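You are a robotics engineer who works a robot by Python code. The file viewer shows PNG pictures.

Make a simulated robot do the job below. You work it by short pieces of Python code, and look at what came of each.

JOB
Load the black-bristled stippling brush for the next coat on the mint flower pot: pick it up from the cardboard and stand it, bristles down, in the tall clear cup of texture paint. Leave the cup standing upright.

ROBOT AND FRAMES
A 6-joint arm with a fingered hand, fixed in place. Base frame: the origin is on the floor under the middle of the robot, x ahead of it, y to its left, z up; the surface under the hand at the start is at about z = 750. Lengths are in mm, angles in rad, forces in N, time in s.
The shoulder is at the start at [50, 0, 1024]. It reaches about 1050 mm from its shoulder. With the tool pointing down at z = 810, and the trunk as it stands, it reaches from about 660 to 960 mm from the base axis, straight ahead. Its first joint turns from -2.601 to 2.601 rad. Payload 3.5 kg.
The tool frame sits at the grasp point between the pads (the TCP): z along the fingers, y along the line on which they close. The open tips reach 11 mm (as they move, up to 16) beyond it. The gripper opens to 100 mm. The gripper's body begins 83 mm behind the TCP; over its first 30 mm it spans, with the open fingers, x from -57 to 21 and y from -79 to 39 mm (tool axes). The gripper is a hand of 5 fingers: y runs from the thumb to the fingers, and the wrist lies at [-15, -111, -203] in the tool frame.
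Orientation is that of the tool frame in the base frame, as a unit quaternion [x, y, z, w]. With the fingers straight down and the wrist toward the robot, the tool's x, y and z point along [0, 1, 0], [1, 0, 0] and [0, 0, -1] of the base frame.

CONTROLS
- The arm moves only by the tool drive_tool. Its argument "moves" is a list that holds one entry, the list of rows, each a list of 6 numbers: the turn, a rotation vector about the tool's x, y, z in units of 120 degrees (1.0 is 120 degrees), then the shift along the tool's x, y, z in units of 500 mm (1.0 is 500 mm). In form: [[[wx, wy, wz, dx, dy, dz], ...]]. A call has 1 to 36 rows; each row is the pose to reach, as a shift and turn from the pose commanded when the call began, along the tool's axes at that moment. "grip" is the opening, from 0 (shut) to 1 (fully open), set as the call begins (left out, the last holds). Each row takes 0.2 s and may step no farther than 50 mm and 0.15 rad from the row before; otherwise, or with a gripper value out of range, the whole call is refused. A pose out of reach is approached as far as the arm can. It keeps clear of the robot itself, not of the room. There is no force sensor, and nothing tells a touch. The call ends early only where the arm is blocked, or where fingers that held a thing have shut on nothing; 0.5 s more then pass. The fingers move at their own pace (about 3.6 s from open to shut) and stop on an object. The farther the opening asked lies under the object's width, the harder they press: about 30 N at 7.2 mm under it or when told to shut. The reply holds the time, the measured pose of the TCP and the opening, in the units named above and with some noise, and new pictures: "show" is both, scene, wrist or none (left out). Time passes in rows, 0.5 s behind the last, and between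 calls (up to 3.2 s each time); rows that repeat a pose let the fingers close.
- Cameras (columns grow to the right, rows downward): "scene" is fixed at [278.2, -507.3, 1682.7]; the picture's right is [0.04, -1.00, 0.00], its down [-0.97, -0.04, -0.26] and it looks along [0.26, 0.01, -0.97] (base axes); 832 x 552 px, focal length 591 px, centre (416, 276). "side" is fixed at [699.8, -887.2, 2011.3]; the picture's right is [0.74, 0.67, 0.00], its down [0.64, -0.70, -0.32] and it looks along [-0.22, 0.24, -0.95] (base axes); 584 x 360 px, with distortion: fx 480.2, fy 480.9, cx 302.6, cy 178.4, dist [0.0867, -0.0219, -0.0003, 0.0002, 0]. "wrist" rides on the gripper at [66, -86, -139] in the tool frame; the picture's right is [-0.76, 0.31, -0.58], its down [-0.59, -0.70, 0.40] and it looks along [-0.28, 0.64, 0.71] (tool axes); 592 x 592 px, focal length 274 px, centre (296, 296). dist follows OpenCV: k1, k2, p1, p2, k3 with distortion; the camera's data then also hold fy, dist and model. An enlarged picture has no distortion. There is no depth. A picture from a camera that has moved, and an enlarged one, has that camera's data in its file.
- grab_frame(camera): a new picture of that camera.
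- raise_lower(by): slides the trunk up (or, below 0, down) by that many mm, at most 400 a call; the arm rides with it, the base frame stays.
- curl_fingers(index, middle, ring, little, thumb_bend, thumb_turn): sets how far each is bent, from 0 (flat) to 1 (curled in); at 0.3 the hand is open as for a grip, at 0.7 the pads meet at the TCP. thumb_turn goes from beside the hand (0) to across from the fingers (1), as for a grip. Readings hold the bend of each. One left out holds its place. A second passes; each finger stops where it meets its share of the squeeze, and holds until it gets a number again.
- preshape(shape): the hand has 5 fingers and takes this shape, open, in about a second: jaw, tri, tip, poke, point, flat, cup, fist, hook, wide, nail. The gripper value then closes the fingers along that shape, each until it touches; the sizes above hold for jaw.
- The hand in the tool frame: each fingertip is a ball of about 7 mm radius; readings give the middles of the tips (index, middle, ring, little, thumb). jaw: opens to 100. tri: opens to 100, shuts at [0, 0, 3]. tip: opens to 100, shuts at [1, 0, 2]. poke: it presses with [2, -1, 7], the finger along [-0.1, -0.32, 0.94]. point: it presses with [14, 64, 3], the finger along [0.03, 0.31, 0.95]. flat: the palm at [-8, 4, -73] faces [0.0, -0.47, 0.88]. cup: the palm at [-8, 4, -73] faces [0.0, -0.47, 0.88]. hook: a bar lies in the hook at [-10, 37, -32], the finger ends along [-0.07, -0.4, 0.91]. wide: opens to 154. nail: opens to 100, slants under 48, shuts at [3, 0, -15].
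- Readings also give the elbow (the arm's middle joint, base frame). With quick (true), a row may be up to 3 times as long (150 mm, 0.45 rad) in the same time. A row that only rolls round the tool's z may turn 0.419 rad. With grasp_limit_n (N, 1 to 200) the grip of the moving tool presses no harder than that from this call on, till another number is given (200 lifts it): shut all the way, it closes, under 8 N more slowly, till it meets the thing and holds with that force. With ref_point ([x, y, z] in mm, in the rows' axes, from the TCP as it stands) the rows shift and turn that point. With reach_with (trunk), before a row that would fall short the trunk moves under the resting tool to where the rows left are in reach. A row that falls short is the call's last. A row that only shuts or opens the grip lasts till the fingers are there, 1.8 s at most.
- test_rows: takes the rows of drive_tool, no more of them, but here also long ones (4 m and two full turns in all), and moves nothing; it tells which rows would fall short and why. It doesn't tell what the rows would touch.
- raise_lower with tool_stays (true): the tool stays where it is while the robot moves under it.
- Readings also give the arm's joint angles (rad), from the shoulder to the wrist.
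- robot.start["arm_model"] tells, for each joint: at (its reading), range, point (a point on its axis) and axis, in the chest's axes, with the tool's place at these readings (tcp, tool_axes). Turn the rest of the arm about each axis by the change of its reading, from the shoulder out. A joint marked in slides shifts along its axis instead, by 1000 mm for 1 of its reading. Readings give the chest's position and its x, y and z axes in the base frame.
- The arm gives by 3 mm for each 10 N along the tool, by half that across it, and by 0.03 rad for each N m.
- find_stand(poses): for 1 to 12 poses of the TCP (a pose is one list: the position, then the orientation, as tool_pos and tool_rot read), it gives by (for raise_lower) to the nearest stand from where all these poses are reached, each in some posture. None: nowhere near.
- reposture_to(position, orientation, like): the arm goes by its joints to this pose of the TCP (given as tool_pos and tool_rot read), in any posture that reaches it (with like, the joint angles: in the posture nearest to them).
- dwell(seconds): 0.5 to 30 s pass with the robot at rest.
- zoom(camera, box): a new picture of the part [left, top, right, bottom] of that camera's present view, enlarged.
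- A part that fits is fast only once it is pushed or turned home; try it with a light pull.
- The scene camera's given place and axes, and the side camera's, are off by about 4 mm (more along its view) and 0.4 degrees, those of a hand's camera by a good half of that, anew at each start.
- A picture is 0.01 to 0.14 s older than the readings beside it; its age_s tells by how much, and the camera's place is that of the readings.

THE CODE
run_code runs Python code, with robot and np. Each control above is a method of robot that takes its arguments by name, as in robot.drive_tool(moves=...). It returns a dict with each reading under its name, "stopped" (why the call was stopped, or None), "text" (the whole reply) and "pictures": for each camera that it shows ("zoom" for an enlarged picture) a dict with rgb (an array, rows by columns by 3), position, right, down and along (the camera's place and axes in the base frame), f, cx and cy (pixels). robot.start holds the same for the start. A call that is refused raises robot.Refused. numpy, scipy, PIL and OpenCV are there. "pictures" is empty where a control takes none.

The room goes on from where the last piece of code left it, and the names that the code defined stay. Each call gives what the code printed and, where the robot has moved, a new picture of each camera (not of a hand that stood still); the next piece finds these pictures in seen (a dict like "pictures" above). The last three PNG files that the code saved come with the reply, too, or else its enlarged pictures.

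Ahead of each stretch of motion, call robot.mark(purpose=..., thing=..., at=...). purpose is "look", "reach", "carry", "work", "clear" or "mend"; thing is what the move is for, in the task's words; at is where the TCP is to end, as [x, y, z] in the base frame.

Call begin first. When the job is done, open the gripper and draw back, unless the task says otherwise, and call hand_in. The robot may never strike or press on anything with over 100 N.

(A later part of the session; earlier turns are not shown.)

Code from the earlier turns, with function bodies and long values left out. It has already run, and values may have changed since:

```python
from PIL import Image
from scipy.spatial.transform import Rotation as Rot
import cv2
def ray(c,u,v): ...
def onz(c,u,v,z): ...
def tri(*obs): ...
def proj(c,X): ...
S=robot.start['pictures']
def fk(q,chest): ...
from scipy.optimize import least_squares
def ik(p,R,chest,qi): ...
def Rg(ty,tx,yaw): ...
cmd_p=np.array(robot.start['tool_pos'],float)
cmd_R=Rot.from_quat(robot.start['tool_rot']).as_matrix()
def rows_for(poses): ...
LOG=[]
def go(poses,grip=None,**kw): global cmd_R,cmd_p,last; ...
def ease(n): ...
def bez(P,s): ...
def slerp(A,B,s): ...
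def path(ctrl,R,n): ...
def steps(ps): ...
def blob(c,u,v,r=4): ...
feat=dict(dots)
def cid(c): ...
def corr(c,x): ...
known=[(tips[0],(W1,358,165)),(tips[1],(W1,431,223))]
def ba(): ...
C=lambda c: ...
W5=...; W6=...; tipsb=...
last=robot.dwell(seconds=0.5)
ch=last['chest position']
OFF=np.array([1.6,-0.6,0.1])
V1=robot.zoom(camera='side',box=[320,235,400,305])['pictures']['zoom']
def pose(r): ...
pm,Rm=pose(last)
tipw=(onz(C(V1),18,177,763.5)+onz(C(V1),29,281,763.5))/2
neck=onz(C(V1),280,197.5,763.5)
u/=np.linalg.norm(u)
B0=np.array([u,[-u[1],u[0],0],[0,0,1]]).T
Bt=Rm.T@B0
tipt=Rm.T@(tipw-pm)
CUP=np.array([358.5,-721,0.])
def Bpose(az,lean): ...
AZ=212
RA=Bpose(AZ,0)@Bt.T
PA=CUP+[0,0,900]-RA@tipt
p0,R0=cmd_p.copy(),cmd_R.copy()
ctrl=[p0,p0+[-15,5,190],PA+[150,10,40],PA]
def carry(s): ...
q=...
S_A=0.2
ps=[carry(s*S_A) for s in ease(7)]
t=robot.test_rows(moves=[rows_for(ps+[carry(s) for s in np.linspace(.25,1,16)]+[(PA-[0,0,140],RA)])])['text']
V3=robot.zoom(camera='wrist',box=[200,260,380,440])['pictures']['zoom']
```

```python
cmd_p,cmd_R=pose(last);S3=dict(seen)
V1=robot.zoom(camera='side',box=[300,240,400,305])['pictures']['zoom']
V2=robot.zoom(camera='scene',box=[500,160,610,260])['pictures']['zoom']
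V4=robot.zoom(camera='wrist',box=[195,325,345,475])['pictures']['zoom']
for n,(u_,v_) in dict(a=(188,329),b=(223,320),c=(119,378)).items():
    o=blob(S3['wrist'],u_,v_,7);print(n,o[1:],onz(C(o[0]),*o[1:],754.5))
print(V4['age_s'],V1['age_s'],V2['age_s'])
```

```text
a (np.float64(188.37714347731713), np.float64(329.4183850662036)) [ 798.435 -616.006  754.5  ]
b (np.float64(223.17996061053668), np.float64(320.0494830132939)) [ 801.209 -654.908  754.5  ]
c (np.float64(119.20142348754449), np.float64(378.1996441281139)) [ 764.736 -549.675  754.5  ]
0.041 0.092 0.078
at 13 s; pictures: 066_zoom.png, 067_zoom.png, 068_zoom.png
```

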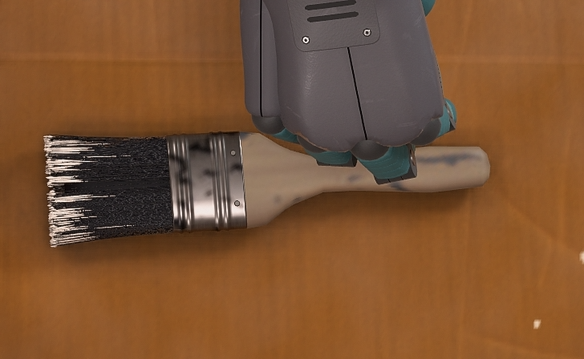

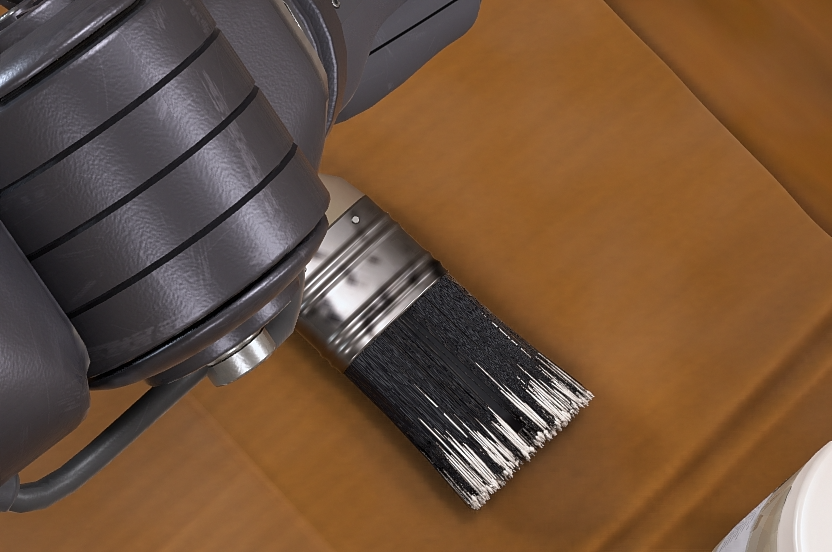

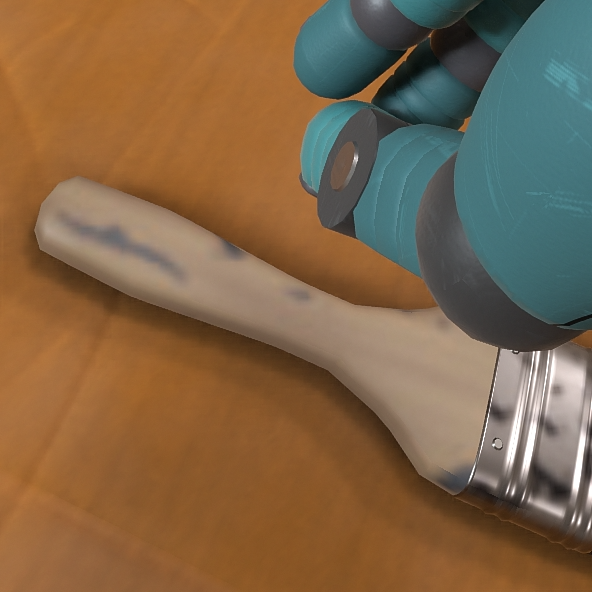

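```python
print('rivR',tri((C(V2),355.5,219.5),(C(V1),237.5,203.5)),'rivL',tri((C(V4),497.5,443.5),(C(V1),233.5,153)))
print('mark',tri((C(V4),114,236),(C(V1),451,159)),onz(C(V4),114,236,770))
P={}
for n,uv in dict(end=(489,164),brL=(44,136),brR=(50,248),f1=(203,133),f2=(210,232),n1=(325,192)).items(): P[n]=onz(C(V1),*uv,763);print(n,P[n])
tipw=(P['brL']+P['brR'])/2;d=P['end']-tipw;print(tipw,np.linalg.norm(d),np.degrees(np.arctan2(d[1],d[0])))
u=d/np.linalg.norm(d);n_=np.array([-u[1],u[0],0])
for nm,(a,b) in dict(end=((79,177),(44,250)),wide=((170,210),(128,294)),neck=((355,305),(328,370))).items():
    X=(onz(C(V4),*a,762.8)+onz(C(V4),*b,762.8))/2+[0.3,1.6,0];print(nm,X,(X-tipw)@u,(X-tipw)@n_)
g=tipw+u*168;g[2]=765
qn=np.array(last['joint angles'])
for a in [(-2,0,46),(-2,1,46),(-2,2,46),(-4,0,46)]: print(a,g,ik(g,Rg(*a),ch,qn))
```

```text
rivR (array([ 664.817, -706.656,  772.111]), [0.1, 0.1]) rivL (array([ 648.066, -690.78 ,  773.803]), [0.4, 0.4])
mark (array([ 723.767, -625.42 ,  772.848]), [0.5, 0.5]) [ 724.275 -626.502  770.   ]
end [ 738.847 -612.971  763.   ]
brL [ 577.805 -742.536  763.   ]
brR [ 614.286 -778.542  763.   ]
f1 [ 631.5   -691.617  763.   ]
f2 [ 663.757 -723.575  763.   ]
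n1 [ 691.019 -674.038  763.   ]
[ 596.045 -760.539  763.   ] 205.3502188006008 45.94039085711046
end [ 736.423 -617.522  762.8  ] 200.39369451907783 -1.4230850152197805
wide [ 720.726 -633.751  762.8  ] 177.8157536435661 -1.4282620973932993
neck [ 684.986 -669.912  762.8  ] 126.97587982834398 -0.8915205342973296
(-2, 0, 46) [ 712.874 -639.812  765.   ] [ 0.776  1.503  0.     0.331 -0.03  -0.857 -0.008]
(-2, 1, 46) [ 712.874 -639.812  765.   ] [ 0.776  1.501  0.     0.327 -0.03  -0.836 -0.008]
(-2, 2, 46) [ 712.874 -639.812  765.   ] [ 0.777  1.498  0.     0.324 -0.029 -0.816 -0.008]
(-4, 0, 46) [ 712.874 -639.812  765.   ] [ 0.768  1.503 -0.     0.331 -0.074 -0.857  0.007]
at 13 s; pictures: none, as the robot has not moved
```

```python
RG4=Rg(-2,1,46);PG=np.array([713.2,-640.1,764.0])
ps=path([PG+[-2,0,55],PG+[0,0,2.5]],RG4,10);print(steps(ps))
t=robot.test_rows(moves=[rows_for(ps)])['text'];print(t)
if t.startswith('every'):
    robot.mark(purpose='mend',thing='black-bristled stippling brush',at=[float(x) for x in PG])
    go(ps,grip=0.38)
    V3=robot.zoom(camera='wrist',box=[200,260,380,440])['pictures']['zoom']
    V1=robot.zoom(camera='side',box=[300,240,400,305])['pictures']['zoom']
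    print(tipsb(last))
```

```text
(np.float64(14.13488410168707), 0.04375374699194147)
every row is in reach
fingertips at the last pose, as now bent (base frame): [[722.0, -637.0, 764.0], [710.0, -650.0, 762.0], [685.0, -644.0, 807.0], [679.0, -651.0, 816.0], [708.0, -636.0, 762.0]]
time_s: 15.9
tool_pos: [713.5, -641.6, 766.8]
tool_rot: [0.92, 0.391, -0.013, 0.015]
grip_width: 35.8
shape: tri
bend: [0.54, 0.55, 0.93, 0.96, 0.54, 1.0]
fingertips: [[8.2, 26.2, 3.4], [-9.1, 26.2, 3.2], [-24.6, -16.9, -41.3], [-33.0, -16.0, -49.1], [-0.4, -27.7, 3.8]]
joint angles: [0.778, 1.501, 0.0, 0.33, -0.028, -0.838, -0.014]
elbow: [556.9, -495.8, 976.1]
joints allow a turn about the tool's z of: [0.349, -0.175]
trunk travel left (down, up): [-519.0, 191.0]
chest position: [-0.3, -1.3, 1023.4]
chest axes: [[1.0, 0.0, 0.0007], [0.0, 1.0, 0.0005], [-0.0007, -0.0005, 1.0]]
stopped None err [ 0.3 -1.5  0.3] [-0.001  0.001  0.001]
[[ 738.013 -654.005  763.567]
 [ 726.013 -666.441  764.384]
 [ 684.767 -646.011  808.65 ]
 [ 679.682 -652.382  816.759]
 [ 693.23  -622.816  762.534]]
at 16 s; pictures: scene, wrist, side, 071_zoom.png, 072_zoom.png
```

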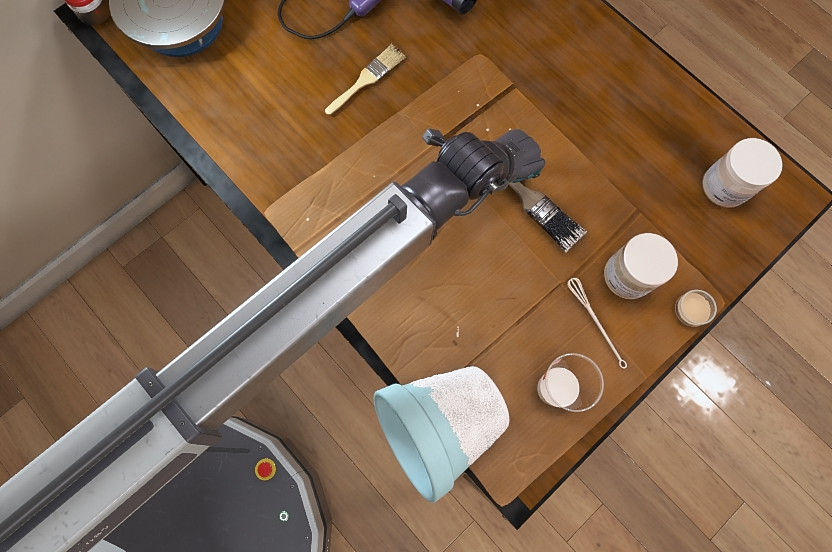

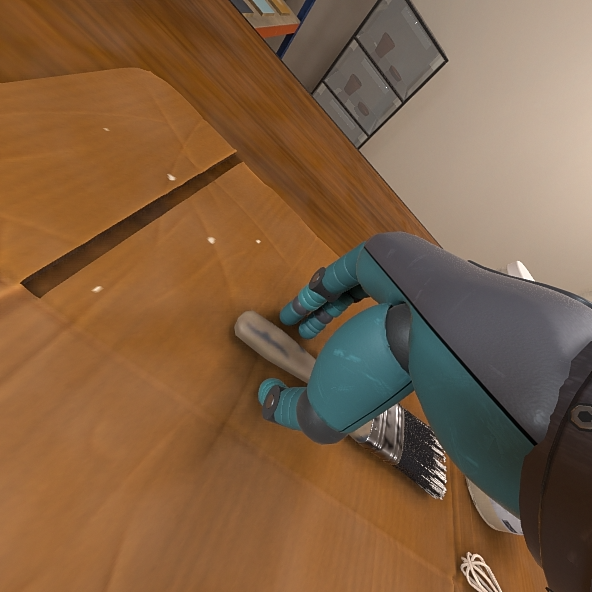

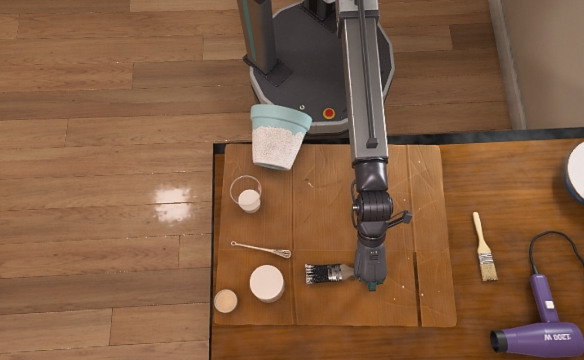

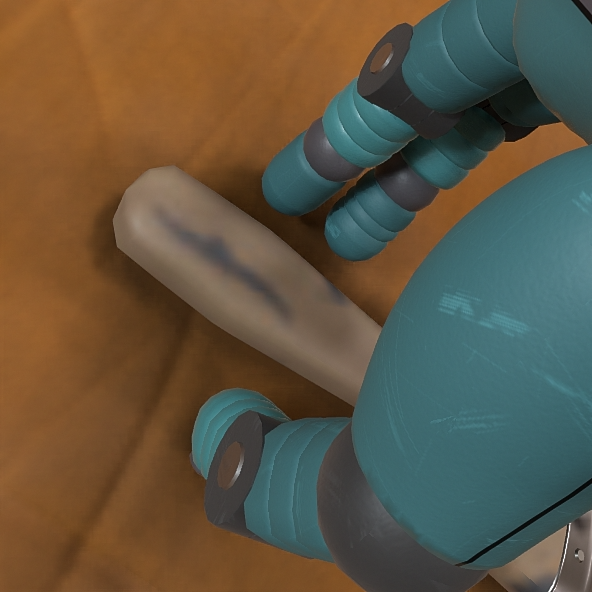

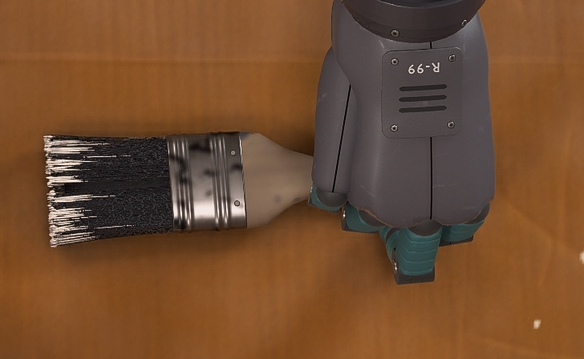

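```python
print('mark',onz(C(V3),214,252,770))
for n,(u_,v_) in dict(a=(211,240),b=(258,241),c=(96,289)).items():
    o=blob(seen['wrist'],u_,v_,9);print(n,o[1:],onz(C(o[0]),*o[1:],754.5));feat[n]=feat[n]+[o]
CX=ba()
pf=PG+[-0.3,0.8,-0.3]
go([(pf,RG4),(pf,RG4),(pf,RG4),(pf,RG4),(pf,RG4)],grip=0.0,grasp_limit_n=14)
V3=robot.zoom(camera='wrist',box=[200,260,380,440])['pictures']['zoom']
V1=robot.zoom(camera='side',box=[300,240,400,305])['pictures']['zoom']
G0=robot.zoom(camera='wrist',box=[335,385,460,510])['pictures']['zoom']
print(tipsb(last))
```

```text
mark [ 723.451 -624.885  770.   ]
a (np.float64(211.37125890736343), np.float64(240.2351543942993)) [ 797.777 -615.     754.5  ]
b (np.float64(258.34777881329603), np.float64(241.49223361292326)) [ 800.639 -654.252  754.5  ]
c (np.float64(97.15), np.float64(288.9765957446809)) [ 763.981 -548.913  754.5  ]
cost 14.745184421616063 60
[[ 1.349 -2.197  2.768  0.003  0.003 -0.002]
 [-0.69   0.254 -3.305 -0.     0.     0.002]
 [ 0.268 -2.587  1.383 -0.003  0.004  0.003]]
a [ 799.61  -616.263  753.093] [0.617 0.603 1.295]
b [ 802.02  -655.214  753.278] [0.641 0.659 1.289]
c [ 765.86  -549.847  753.26 ] [0.485 0.599 1.29 ]
d [ 621.539 -317.512  753.121] [0.63  0.744 1.322]
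e [ 659.891 -432.117  753.208] [0.593 0.691 1.32 ]
rivL [ 608.821 -652.498  770.141] [0.483 0.571 1.395]
rivR [ 608.12  -675.114  771.81 ] [0.91  0.777 2.667]
mark [ 709.511 -662.028  768.654] [0.487 0.758 1.602]
markend [ 690.849 -659.993  768.071] [0.473 0.717 1.555]
brL [ 521.598 -638.81   763.947] [1.185 0.883 1.964]
brR [ 521.387 -688.186  765.387] [1.186 1.054 2.048]
rim [ 357.926 -722.125  875.66 ] [1.044 1.035 3.187]
paint [ 358.011 -722.035  792.439] [1.044 1.051 3.476]
time_s: 17.4
tool_pos: [712.3, -638.4, 766.7]
tool_rot: [0.919, 0.393, -0.014, 0.012]
grip_width: 15.6
shape: tri
bend: [0.67, 0.68, 0.94, 0.96, 0.6, 1.0]
fingertips: [[8.4, 13.2, 3.0], [-9.1, 9.1, 4.7], [-23.0, -17.2, -41.1], [-33.4, -15.6, -49.8], [-0.3, -22.2, 2.8]]
joint angles: [0.777, 1.501, 0.0, 0.33, -0.028, -0.845, -0.012]
elbow: [556.9, -495.8, 976.1]
joints allow a turn about the tool's z of: [0.524, -0.175]
trunk travel left (down, up): [-519.0, 191.0]
chest position: [-0.8, -0.7, 1023.9]
chest axes: [[1.0, 0.0, 0.0013], [0.0, 1.0, -0.0001], [-0.0013, 0.0001, 1.0]]
stopped None err [-0.6  0.9  3. ] [0.004 0.005 0.005]
[[ 727.597 -641.547  763.552]
 [ 712.52  -651.415  762.424]
 [ 684.651 -641.779  808.391]
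 [ 678.768 -650.109  817.469]
 [ 695.993 -623.378  763.667]]
at 17 s; pictures: scene, wrist, side, 075_zoom.png, 076_zoom.png, 077_zoom.png
```

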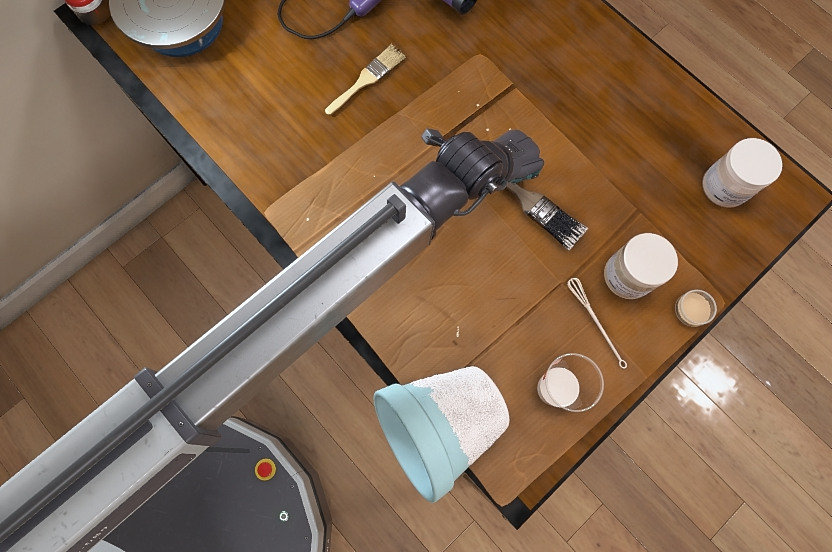

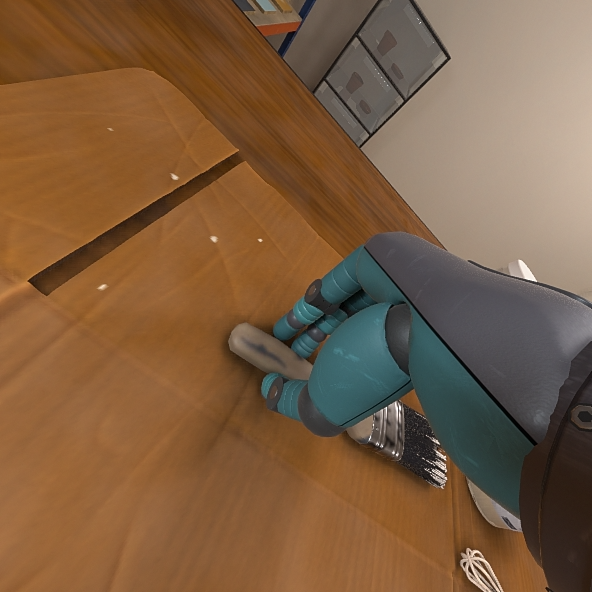

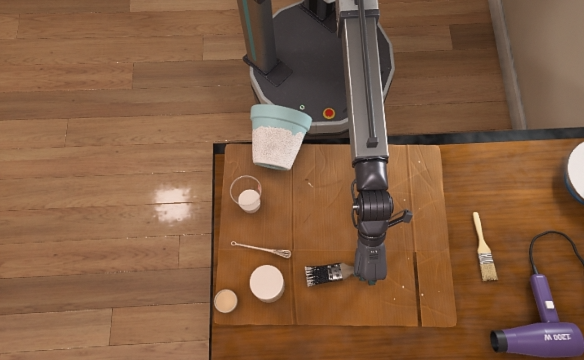

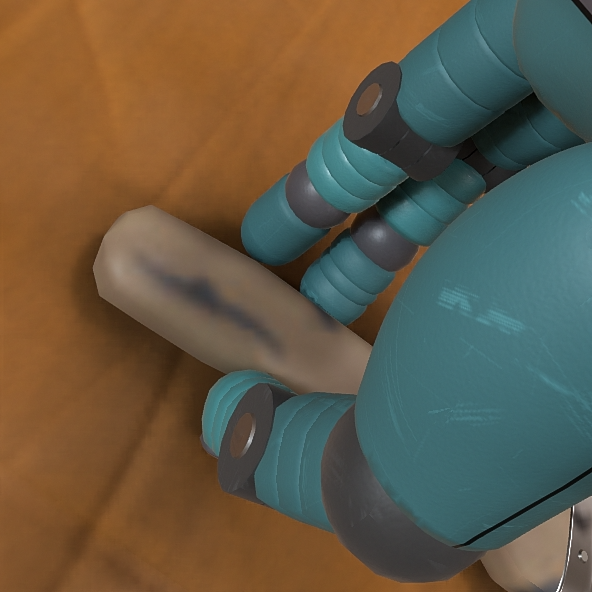

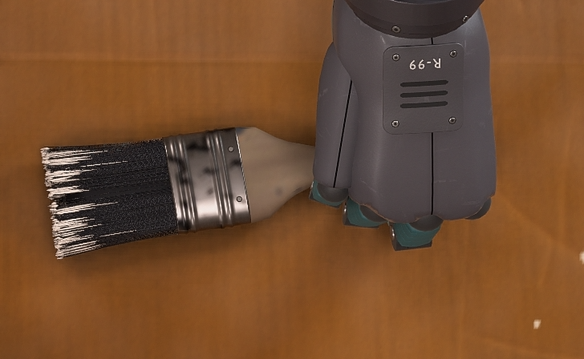

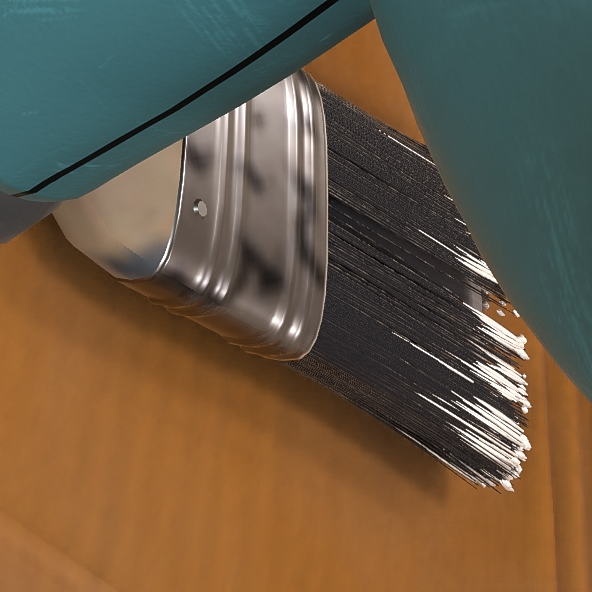

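```python
CX[:]=[1.19,-2.081,3.681,0.0034,0.002,-0.004,-0.272,0.011,-1.333,0,0.001,0,0.815,-1.159,-0.185,-0.001,0.002,0.003]
import inspect
def ba2(zc=755.5):
    names=list(feat);X0=np.concatenate([tri(*feat[n])[0] for n in names])
    sig=np.r_[[3,3,5,.005,.005,.005]*2,[1.5,1.5,2.5,.003,.003,.003]]
    def f(x):
        r=list(x[:18]/sig)
        for i,n in enumerate(names):
            X=x[18+3*i:21+3*i]
            for c,a,b in feat[n]:
                s=[0.0006,0.0008,0.003][cid(c)]*(2.5 if n.startswith('br') else 1)
                r+=list((proj(corr(c,x),X)-[a,b])/c['f']/s)
        for X,(c,a,b) in known: r+=list((proj(corr(c,x),X)-[a,b])/c['f']/([.001,.001,0.004][cid(c)]))
        zs=np.array([x[20+3*names.index(n)] for n in 'abcde']);r+=list((zs-zc)/0.5)
        return np.array(r)
    s=least_squares(f,np.r_[np.zeros(18),X0],x_scale=np.r_[sig,np.ones(len(X0))])
    for n in ('rim','paint','rivL','mark'):i=names.index(n);print(n,s.x[18+3*i:21+3*i])
    return s.x[:18]
CX=ba2()
tipw=(onz(C(V1),41,148,763.7)+onz(C(V1),57,259,763.7))/2
fc=(onz(C(V1),231,149,772)+onz(C(V1),239.5,199,772))/2;fc[2]=763.7
T=tipsb(last);gp=(T[4]+(T[0]+T[1])/2)/2;gp[2]=763.7
print(tipw,fc,gp,[np.degrees(np.arctan2(*(x-tipw)[[1,0]])) for x in (fc,gp)],np.linalg.norm(gp-tipw))
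L=np.linalg.norm(gp-tipw);u=(gp-tipw)/L;n_=np.array([-u[1],u[0],0])
p0=cmd_p+[0,0,2.6];R0=cmd_R.copy();gt=R0.T@(gp-p0)
def stand(th):
    a=np.radians(th);Rz=Rot.from_euler('z',-22*(th/72)**1.5,degrees=True).as_matrix()
    R=Rz@Rot.from_rotvec(-n_*a).as_matrix()@R0
    g=gp+[0,0,L*np.sin(a)+7*(np.cos(a)-1)]+u*12*(th/72)
    return g-R@gt,R
def potclear(p,R,ch=ch):
    W=p+R@[-15,-111,-203];Sh=np.array([50,0,ch[2]]);d=(W-Sh)/np.linalg.norm(W-Sh)
    c0=np.array([265,-491,838.]);c1=np.array([339,-617,814.]);ax=(c1-c0)/np.linalg.norm(c1-c0);e1=np.cross(ax,[0,0,1]);e1/=np.linalg.norm(e1);e2=np.cross(e1,ax)
    Pp=np.array([c0+(c1-c0)*s+(84-32*s)*(e1*np.cos(a)+e2*np.sin(a)) for s in (0,.2,.5,1) for a in np.linspace(0,6.28,40)])
    def sd(A,B):
        t=np.clip((Pp-A)@(B-A)/((B-A)@(B-A)),0,1);return np.linalg.norm(Pp-A-t[:,None]*(B-A),axis=1).min()
    return round(sd(Sh,W)-58),round(sd(W,p+R@[-18,0,-70])-50)
q=np.array(last['joint angles'])
for th in range(0,73,12):
    p,R=stand(th);q=ik(p,R,ch,q);print(th,p.round(),q,potclear(p,R))
ps=[stand(0)]*3+[stand(th) for th in (1.5,4,7,10.5,14,17,19)]
robot.mark(purpose='carry',thing='black-bristled stippling brush',at=[358,-721,1070])
go(ps)
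V3=robot.zoom(camera='wrist',box=[200,260,380,440])['pictures']['zoom']
V1=robot.zoom(camera='side',box=[300,235,400,300])['pictures']['zoom']
G1=robot.zoom(camera='wrist',box=[335,385,460,510])['pictures']['zoom']
```

```text
rim [ 358.251 -721.269  877.132]
paint [ 358.345 -721.135  794.213]
rivL [ 608.564 -651.572  771.872]
mark [ 709.086 -661.089  770.396]
[ 599.983 -764.338  763.7  ] [ 655.053 -697.635  763.7  ] [ 708.026 -634.929  763.7  ] [np.float64(50.45672520222698), np.float64(50.141638128413895)] 168.58225774614138
0 [ 713. -639.  766.] [ 0.776  1.502  0.     0.327 -0.03  -0.838 -0.008] (111, 228)
12 [ 714. -638.  801.] [ 0.823  1.54  -0.     0.328  0.199 -0.897 -0.041] (105, 220)
24 [ 714. -637.  834.] [ 0.864  1.565 -0.     0.328  0.396 -0.939 -0.022] (99, 213)
36 [ 715. -636.  863.] [ 0.9    1.575 -0.     0.324  0.579 -0.951  0.022] (92, 201)
48 [ 716. -635.  888.] [ 0.927  1.571 -0.     0.314  0.76  -0.928  0.07 ] (82, 183)
60 [ 716. -634.  907.] [ 0.945  1.552  0.     0.3    0.95  -0.866  0.103] (68, 158)
72 [ 717. -633.  920.] [ 0.95   1.517  0.     0.283  1.168 -0.772  0.093] (51, 129)
time_s: 19.9
tool_pos: [713.4, -638.7, 819.2]
tool_rot: [0.92, 0.363, 0.135, -0.059]
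grip_width: 10.5
shape: tri
bend: [0.68, 0.68, 1.0, 1.0, 0.61, 1.0]
fingertips: [[7.8, 9.8, 3.5], [-9.1, 9.1, 4.7], [-22.7, -20.2, -55.3], [-31.6, -17.5, -62.5], [0.1, -19.5, 3.8]]
joint angles: [0.848, 1.555, 0.0, 0.332, 0.316, -0.929, -0.038]
elbow: [518.7, -533.9, 1013.9]
joints allow a turn about the tool's z of: [0.349, -0.175]
trunk travel left (down, up): [-519.0, 191.0]
chest position: [-0.5, 0.2, 1023.5]
chest axes: [[1.0, 0.0, 0.0006], [0.0, 1.0, 0.0008], [-0.0006, -0.0008, 1.0]]
stopped None err [-0.728 -0.972 -1.387] [0.003 0.003 0.004]
at 20 s; pictures: scene, wrist, side, 080_zoom.png, 081_zoom.png, 082_zoom.png
```

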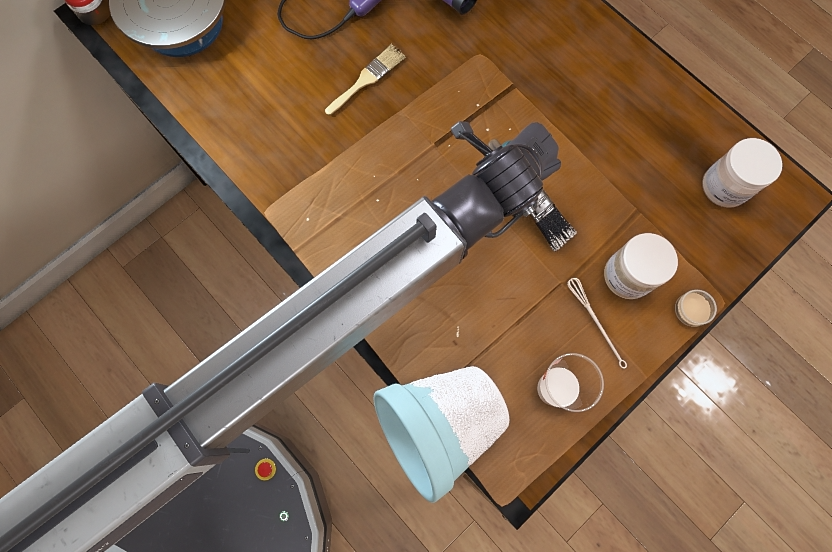

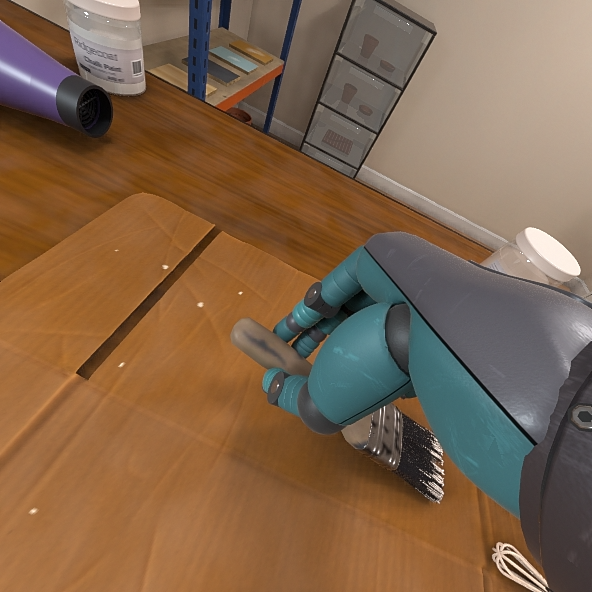

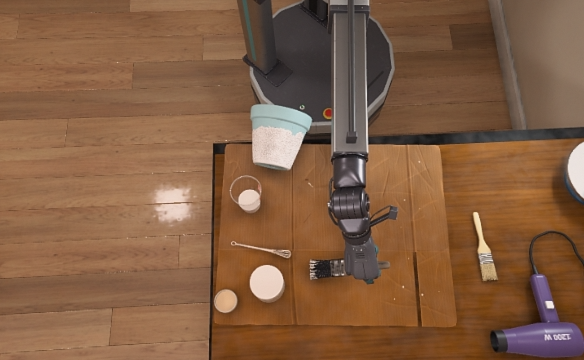

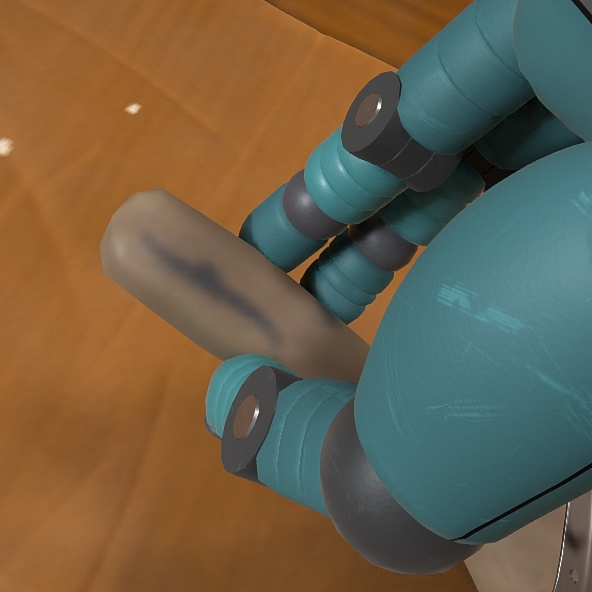

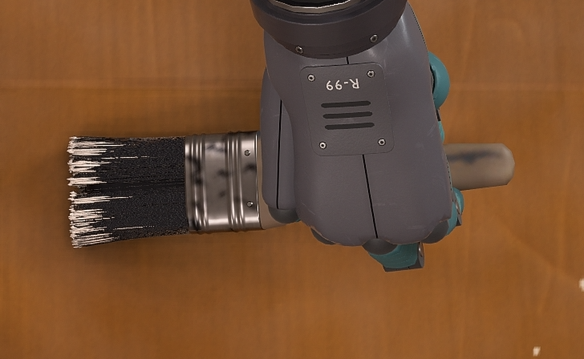

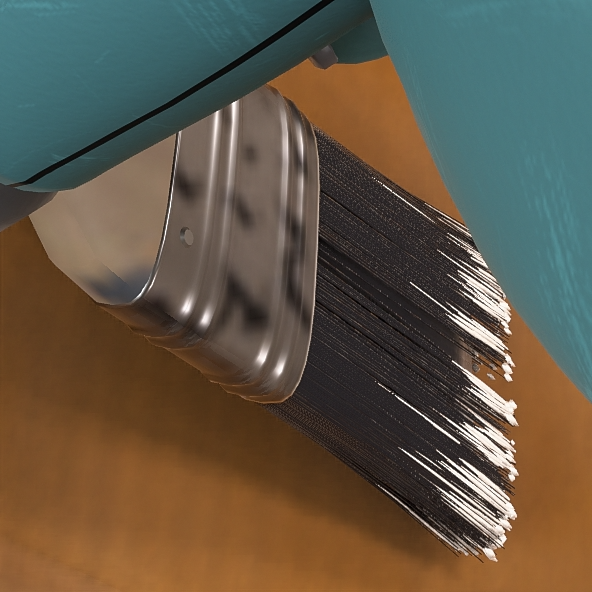

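```python
M=dict(rivL=(87,11.3,8.2),rivR=(87,-11.3,8.2),mark=(187.5,2.3,6.6),markend=(169,4.3,6),brL=(0,24.7,1.5),brR=(0,-24.7,1.5),end=(205.5,0,0))
def fitb(obs,r):
    pm,Rm=pose(r);ft=np.array(r['fingertips']);gc=(ft[4]+(ft[0]+ft[1])/2)/2
    B00=np.diag([1,-1,-1.])
    def f(x):
        B=Rot.from_rotvec(x[3:]).as_matrix()@B00;res=[]
        for c,n,a,b in obs:
            X=pm+Rm@(x[:3]+B@np.array(M[n]));cc=C(c)
            res+=list((proj(cc,X)-[a,b])/c['f']*((X-cc['position'])@cc['along'])/(2 if n[:2] in('br','en') else 1))
        g=B.T@(gc-x[:3]);res+=[g[1]/1,g[2]/3]
        return np.array(res)
    s=least_squares(f,[-168,-5,8,0,0,0]);B=Rot.from_rotvec(s.x[3:]).as_matrix()@B00
    print('res',s.fun.round(1));print('tip in tool',s.x[:3],'rot deg',np.degrees(s.x[3:]),'tip base',pm+Rm@s.x[:3]);print('tips in brush',(ft[[0,1,4]]-s.x[:3])@B);print('axes base',(Rm@B).T)
    return s.x[:3],B
tipt,Bt=fitb([(V3,'mark',207,275),(V3,'markend',277,339),(G1,'rivL',187,237),(G1,'brL',492,558),(V1,'rivL',248,153),(V1,'rivR',250,204),(V1,'brL',69,138),(V1,'brR',74,247),(V1,'mark',473,157),(V1,'end',514,164)],last)
```

```text
res [-0.6  0.   0.1  0.3  0.2  0.2  0.2  0.3  0.2  0.1  0.6 -0.1  0.3  0.3  0.2 -0.  -0.9  0.3  0.1 -0.6  0.7 -0.8]
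tip in tool [-167.034   -2.615    9.808] rot deg [ 2.359  2.812 -0.611] tip base [ 596.709 -743.684  761.193]
tips in brush [[174.804 -14.185  -1.727]
 [157.873 -13.338  -2.128]
 [167.382  15.166  -2.864]]
axes base [[ 0.682  0.648  0.338]
 [-0.7    0.713  0.046]
 [-0.211 -0.268  0.94 ]]
at 20 s; pictures: none, as the robot has not moved
```

```python
def stand2(th):
    a=np.radians(th);yaw=-22*(min(th,72)/72)**1.5
    if th>72: yaw-=0.458*(th-72)*(1-(th-72)/28)
    R=Rot.from_euler('z',yaw,degrees=True).as_matrix()@Rot.from_rotvec(-n_*a).as_matrix()@R0
    g=gp+[0,0,L*np.sin(a)+7*(np.cos(a)-1)+45*(max(th-66,0)/20)**2]+u*12*(min(th,72)/72)+n_*6*np.clip((th-19)/20,0,1)
    return g-R@gt,R
ths=[21,25,30,36,42,48,54,60,66,71,75.5,79.5,82.5,85,86]
ps=[stand2(t) for t in ths];q=np.array(last['joint angles'])
for th,(p,R) in zip(ths,ps):
    q=ik(p,R,ch,q);print(th,p.round(),(p+R@tipt).round(1),q,potclear(p,R))
print(steps(ps));t=robot.test_rows(moves=[rows_for(ps)])['text'];print(t)
if t.startswith('every') and min(potclear(*x)[0] for x in ps)>35:
    go(ps)
    V3=robot.zoom(camera='wrist',box=[200,260,380,440])['pictures']['zoom']
    V1=robot.zoom(camera='side',box=[320,205,420,290])['pictures']['zoom']
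    G1=robot.zoom(camera='wrist',box=[335,385,460,510])['pictures']['zoom']
```

```text
21 [ 714. -637.  826.] [ 597.5 -739.4  762.5] [ 0.854  1.56  -0.     0.328  0.349 -0.931 -0.03 ] (101, 214)
25 [ 713. -636.  837.] [ 598.3 -732.7  762.5] [ 0.868  1.566  0.     0.326  0.412 -0.942 -0.02 ] (99, 211)
30 [ 712. -635.  849.] [ 600.1 -723.6  762.4] [ 0.883  1.572 -0.     0.323  0.489 -0.95  -0.003] (96, 205)
36 [ 711. -633.  863.] [ 603.4 -711.6  762.2] [ 0.901  1.575  0.     0.319  0.58  -0.952  0.02 ] (92, 197)
42 [ 711. -632.  876.] [ 608.9 -699.3  762. ] [ 0.916  1.575  0.     0.314  0.67  -0.945  0.045] (87, 189)
48 [ 711. -631.  888.] [ 616.6 -687.   761.7] [ 0.929  1.571 -0.     0.309  0.761 -0.929  0.069] (81, 179)
54 [ 711. -631.  899.] [ 625.9 -674.5  761.3] [ 0.94   1.563  0.     0.302  0.854 -0.903  0.088] (75, 168)
60 [ 711. -630.  907.] [ 636.8 -662.   761. ] [ 0.947  1.552  0.     0.295  0.951 -0.868  0.101] (67, 154)
66 [ 712. -630.  914.] [ 649.2 -649.9  760.5] [ 0.951  1.536  0.     0.286  1.055 -0.824  0.104] (59, 140)
71 [ 712. -629.  922.] [ 660.7 -640.4  762.9] [ 0.952  1.524 -0.     0.279  1.146 -0.784  0.099] (53, 130)
75.5 [ 712. -629.  932.] [ 671.4 -632.9  769.9] [ 0.953  1.517  0.     0.273  1.231 -0.751  0.092] (50, 123)
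79.5 [ 712. -629.  944.] [ 681.5 -627.2  779.9] [ 0.953  1.515  0.     0.269  1.31  -0.733  0.079] (49, 120)
82.5 [ 712. -629.  955.] [ 689.3 -623.3  789.7] [ 0.954  1.516 -0.     0.267  1.37  -0.726  0.069] (49, 120)
85 [ 712. -629.  966.] [ 695.8 -620.2  799.5] [ 0.954  1.518 -0.     0.266  1.419 -0.725  0.06 ] (50, 121)
86 [ 712. -629.  970.] [ 698.5 -619.   803.8] [ 0.955  1.519 -0.     0.266  1.438 -0.726  0.057] (50, 121)
(np.float64(14.36986136799387), 0.11392855015783265)
every row is in reach
fingertips at the last pose, as now bent (base frame): [[719.0, -637.0, 976.0], [717.0, -636.0, 959.0], [650.0, -633.0, 954.0], [643.0, -639.0, 945.0], [706.0, -610.0, 970.0]]
time_s: 23.3
tool_pos: [710.5, -628.1, 968.2]
tool_rot: [0.731, 0.132, 0.649, -0.163]
grip_width: 10.3
shape: tri
bend: [0.68, 0.68, 1.0, 1.0, 0.61, 1.0]
fingertips: [[7.8, 9.8, 3.5], [-8.1, 9.1, 3.7], [-22.7, -20.2, -55.3], [-31.6, -17.5, -62.5], [0.1, -19.5, 3.8]]
joint angles: [0.956, 1.517, 0.0, 0.267, 1.443, -0.73, 0.049]
elbow: [420.7, -527.3, 990.6]
joints allow a turn about the tool's z of: [1.222, -1.047]
trunk travel left (down, up): [-519.0, 191.0]
chest position: [-0.7, 0.2, 1023.5]
chest axes: [[1.0, 0.0, 0.0008], [0.0, 1.0, 0.0008], [-0.0008, -0.0008, 1.0]]
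stopped None err [-1.003  0.805 -2.11 ] [-0.002 -0.003  0.005]
at 23 s; pictures: scene, wrist, side, 086_zoom.png, 087_zoom.png, 088_zoom.png
```

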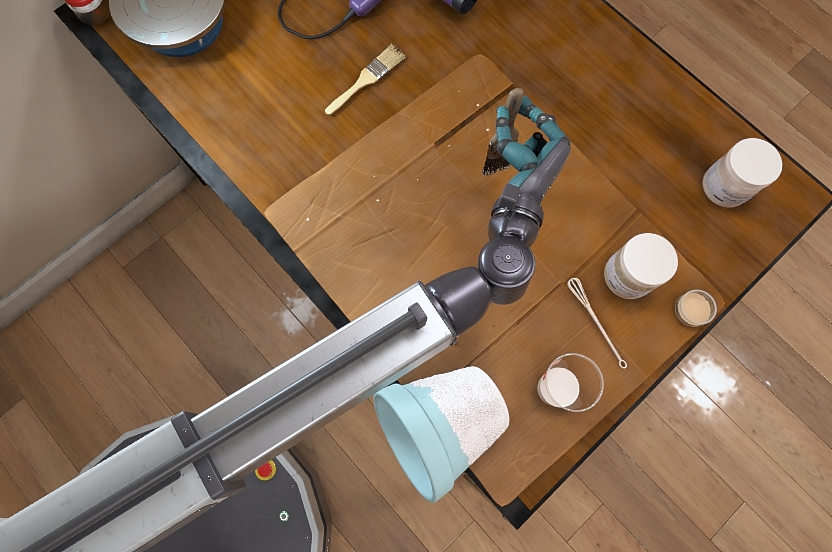

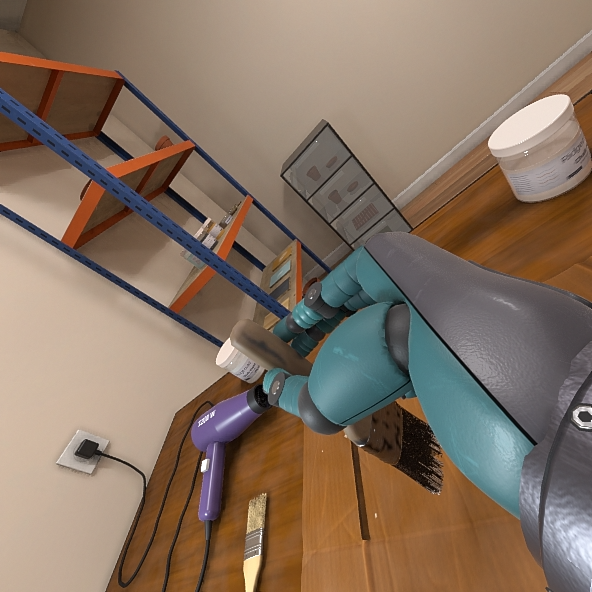

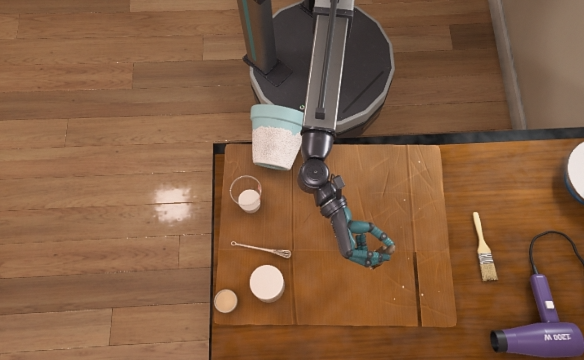

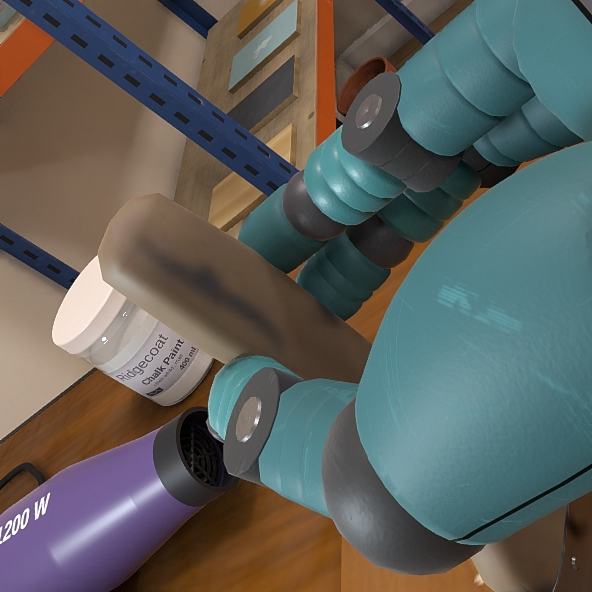

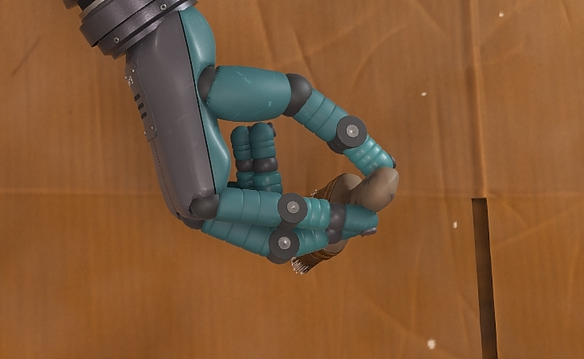

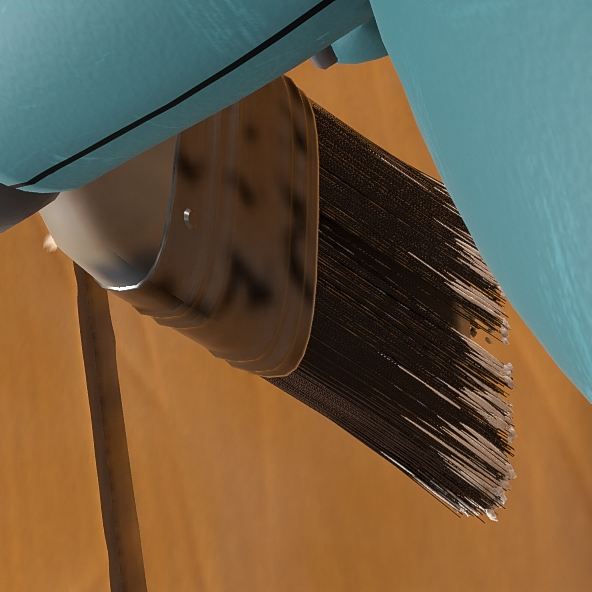

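```python
V2=robot.zoom(camera='scene',box=[460,80,580,190])['pictures']['zoom']
tipt,Bt=fitb([(V3,'mark',204,279),(V3,'markend',277,340),(G1,'rivL',187,217),(G1,'brL',492,518),(V1,'brR',298,271),(V1,'end',387,181)],last)
pm,Rm=pose(last)
for n in M: print(n,proj(C(V2),pm+Rm@(tipt+Bt@np.array(M[n]))))
```

```text
res [-0.5 -0.  -0.1  0.3  0.2  0.2  0.   0.3  0.1  0.5 -0.3  0.   0.5 -0.5]
tip in tool [-164.445    2.882   10.921] rot deg [ 3.552  2.976 -2.649] tip base [ 701.442 -623.194  803.69 ]
tips in brush [[171.916 -14.676  -0.854]
 [156.075 -13.231  -0.296]
 [165.524  14.886  -2.614]]
axes base [[ 0.056  0.     0.998]
 [-0.464  0.885  0.026]
 [-0.884 -0.465  0.049]]
rivL [312.04  340.814]
rivR [379.931 311.877]
mark [393.021 123.144]
markend [373.952 164.943]
brL [227.668 480.798]
brR [363.292 422.244]
end [400.208  58.477]
at 23 s; pictures: 090_zoom.png
```

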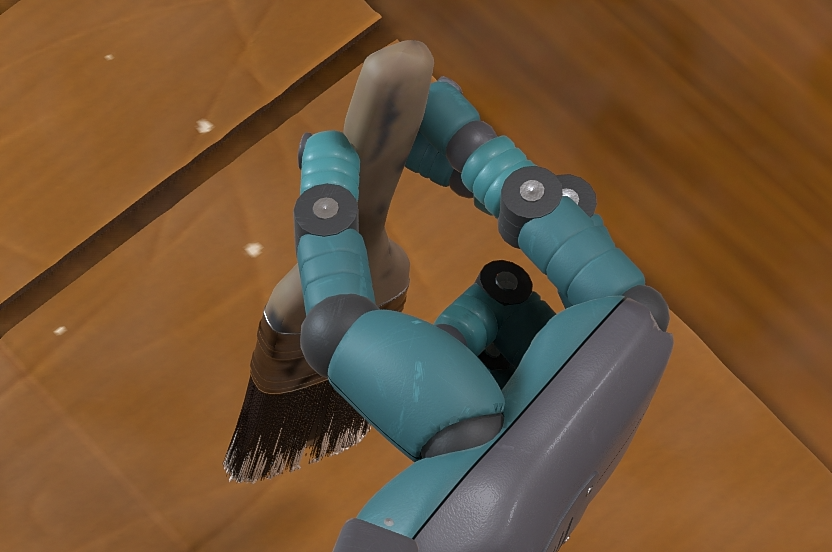

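```python
CUP=np.array([358.3,-721.2,0.])
def circ(r,z,c=CUP): a=np.linspace(0,2*np.pi,73);return np.c_[c[0]+r*np.cos(a),c[1]+r*np.sin(a),np.full(73,z)]
def over(c,curves,name,cols=None):
    im=c['rgb'].copy()
    for i,X in enumerate(curves):
        for x,y in proj(C(c),X): cv2.circle(im,(int(round(x)),int(round(y))),1,[(0,255,0),(0,0,255),(255,0,0),(255,255,0),(255,0,255)][i%5],-1)
    Image.fromarray(im).save(name)
K1=robot.zoom(camera='scene',box=[515,330,625,430])['pictures']['zoom']
K2=robot.zoom(camera='side',box=[215,160,285,230])['pictures']['zoom']
cupc=lambda:[circ(39.2,877),circ(29,794.2),circ(26.5,756)]
over(K1,cupc(),'k1.png');over(K2,cupc(),'k2.png')
r=LOG[1];pm_,Rm_=pose(r)
X,e=tri((C(W6),452,352),(C(W5),199,181));print('little PIP',Rm_.T@(X-pm_),e)
for z in (800,810,820,830): print(z,Rm_.T@(onz(C(W6),452,359,z)-pm_),Rm_.T@(onz(C(W6),488,340,z)-pm_))
```

```text
little PIP [-51.757  17.588 -35.722] [2.2, 2.2]
800 [-53.154  15.403 -38.71 ] [-47.687  27.631 -36.96 ]
810 [-55.612  13.764 -49.325] [-50.207  25.854 -47.594]
820 [-58.07   12.125 -59.939] [-52.727  24.076 -58.228]
830 [-60.528  10.486 -70.553] [-55.247  22.298 -68.863]
at 23 s; pictures: k1.png, k2.png
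```

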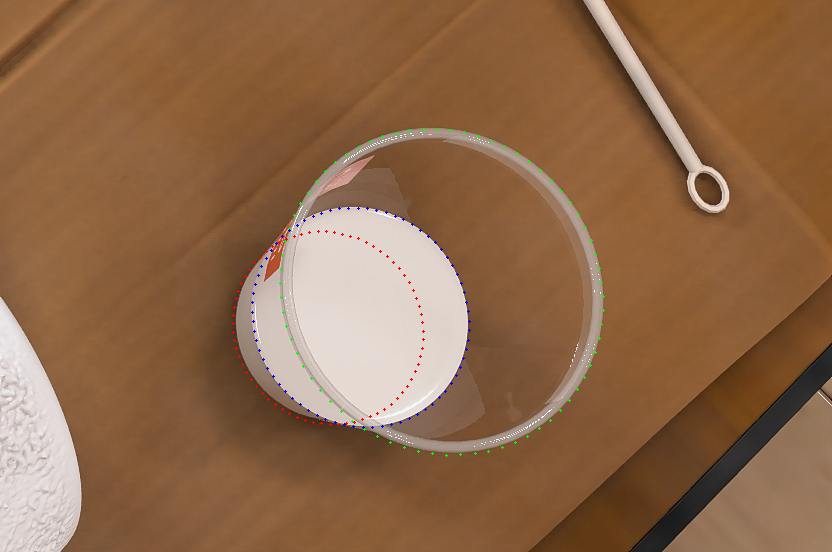

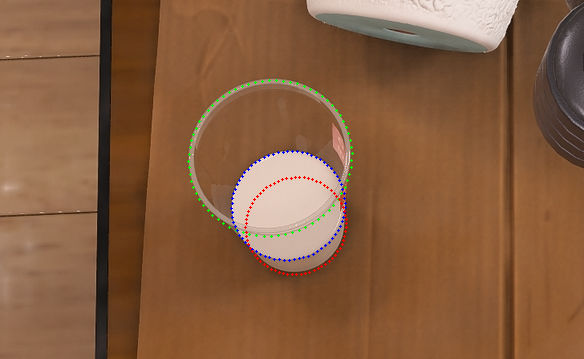

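```python
AZ=210
pm,Rm=pose(last);OFF=pm-cmd_p
def place(tipz,lean,back=0.0):
    B=Bpose(AZ,lean);R=B@Bt.T;w=np.array([np.cos(np.radians(AZ)),np.sin(np.radians(AZ)),0])
    return CUP+[0,0,tipz]+w*back-R@tipt-OFF,R
PA,RA=place(895,2)
ps=path([cmd_p+[-25,-8,110],PA+[110,25,45],PA],RA,16);q=np.array(last['joint angles'])
for p,R in ps+[place(830,6),place(762,11)]:
    q=ik(p,R,ch,q);print(p.round(),(p+OFF+R@tipt).round(1),q,potclear(p,R))
print(steps(ps));t=robot.test_rows(moves=[rows_for(ps+[place(830,6),place(762,11)])])['text'];print(t)
if t.startswith('every') and min(potclear(*x)[0] for x in ps)>35:
    robot.mark(purpose='carry',thing='black-bristled stippling brush',at=[float(x) for x in place(762,11)[0]])
    go(ps)
    V2=robot.zoom(camera='scene',box=[515,315,665,430])['pictures']['zoom']
    V1=robot.zoom(camera='side',box=[195,125,285,225])['pictures']['zoom']
    G1=robot.zoom(camera='wrist',box=[335,385,535,585])['pictures']['zoom']
```

```text
[ 709. -630.  981.] [ 698.2 -623.8  813.9] [ 0.959  1.533 -0.     0.265  1.426 -0.733  0.075] (55, 127)
[ 703. -632.  994.] [ 692.6 -625.7  827.3] [ 0.967  1.55   0.     0.263  1.41  -0.746  0.096] (61, 134)
[ 693. -635. 1009.] [ 682.9 -628.9  842.5] [ 0.981  1.57  -0.     0.26   1.394 -0.765  0.118] (67, 141)
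[ 678. -639. 1025.] [ 668.3 -633.5  858.3] [ 1.002  1.591  0.     0.256  1.381 -0.791  0.139] (72, 147)
[ 658. -645. 1040.] [ 648.5 -639.6  873.6] [ 1.03   1.611 -0.     0.251  1.372 -0.826  0.155] (77, 153)
[ 633. -652. 1054.] [ 623.5 -647.2  887.3] [ 1.066  1.63  -0.     0.246  1.367 -0.867  0.166] (82, 158)
[ 603. -661. 1066.] [ 594.1 -656.   898.8] [ 1.108  1.646  0.     0.242  1.369 -0.915  0.171] (87, 161)
[ 570. -670. 1074.] [ 561.5 -665.6  907.5] [ 1.156  1.657 -0.     0.237  1.375 -0.967  0.17 ] (91, 165)
[ 535. -680. 1080.] [ 527.2 -675.6  913.1] [ 1.207  1.665 -0.     0.234  1.385 -1.021  0.164] (97, 171)
[ 501. -689. 1082.] [ 493.  -685.3  915.7] [ 1.258  1.668 -0.     0.233  1.396 -1.074  0.154] (104, 177)
[ 468. -698. 1082.] [ 460.3 -694.4  915.5] [ 1.306  1.667  0.     0.233  1.409 -1.125  0.141] (111, 180)
[ 438. -706. 1080.] [ 430.8 -702.5  913.1] [ 1.35   1.663  0.     0.233  1.421 -1.17   0.127] (117, 181)
[ 412. -713. 1076.] [ 405.3 -709.3  909. ] [ 1.387  1.656 -0.     0.235  1.431 -1.208  0.112] (123, 180)
[ 391. -718. 1071.] [ 384.6 -714.7  904. ] [ 1.418  1.649  0.     0.237  1.44  -1.239  0.098] (128, 178)
[ 375. -722. 1066.] [ 368.9 -718.6  899.1] [ 1.441  1.641 -0.     0.238  1.447 -1.263  0.086] (132, 177)
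[ 364. -724. 1062.] [ 358.3 -721.2  895. ] [ 1.456  1.635 -0.     0.239  1.452 -1.279  0.077] (134, 176)
[ 374. -718.  996.] [ 358.3 -721.2  830. ] [ 1.44   1.563  0.     0.233  1.417 -1.251 -0.024] (98, 123)
[ 387. -711.  926.] [ 358.3 -721.2  762. ] [ 1.418  1.488  0.     0.229  1.373 -1.207 -0.132] (60, 75)
(np.float64(36.40741009915873), 0.004531728428572157)
every row is in reach
fingertips at the last pose, as now bent (base frame): [[395.0, -719.0, 932.0], [392.0, -719.0, 916.0], [325.0, -720.0, 917.0], [317.0, -727.0, 910.0], [380.0, -693.0, 925.0]]
time_s: 26.9
tool_pos: [363.9, -726.3, 1061.2]
tool_rot: [0.719, 0.154, 0.655, -0.171]
grip_width: 8.2
shape: tri
bend: [0.67, 0.69, 1.0, 1.0, 0.61, 1.0]
fingertips: [[10.0, 10.1, 3.5], [-8.1, 9.1, 3.7], [-22.7, -20.2, -55.3], [-31.6, -17.5, -62.5], [-0.7, -19.9, 4.0]]
joint angles: [1.454, 1.632, 0.0, 0.241, 1.452, -1.279, 0.077]
elbow: [122.9, -615.4, 1062.0]
joints allow a turn about the tool's z of: [1.396, -1.047]
trunk travel left (down, up): [-519.0, 191.0]
chest position: [-1.6, -0.8, 1024.7]
chest axes: [[1.0, 0.0, 0.0015], [0.0, 1.0, 0.001], [-0.0015, -0.001, 1.0]]
stopped None err [-0.457 -2.224 -0.652] [ 0.004 -0.004  0.004]
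at 27 s; pictures: scene, wrist, side, 095_zoom.png, 096_zoom.png, 097_zoom.png
```

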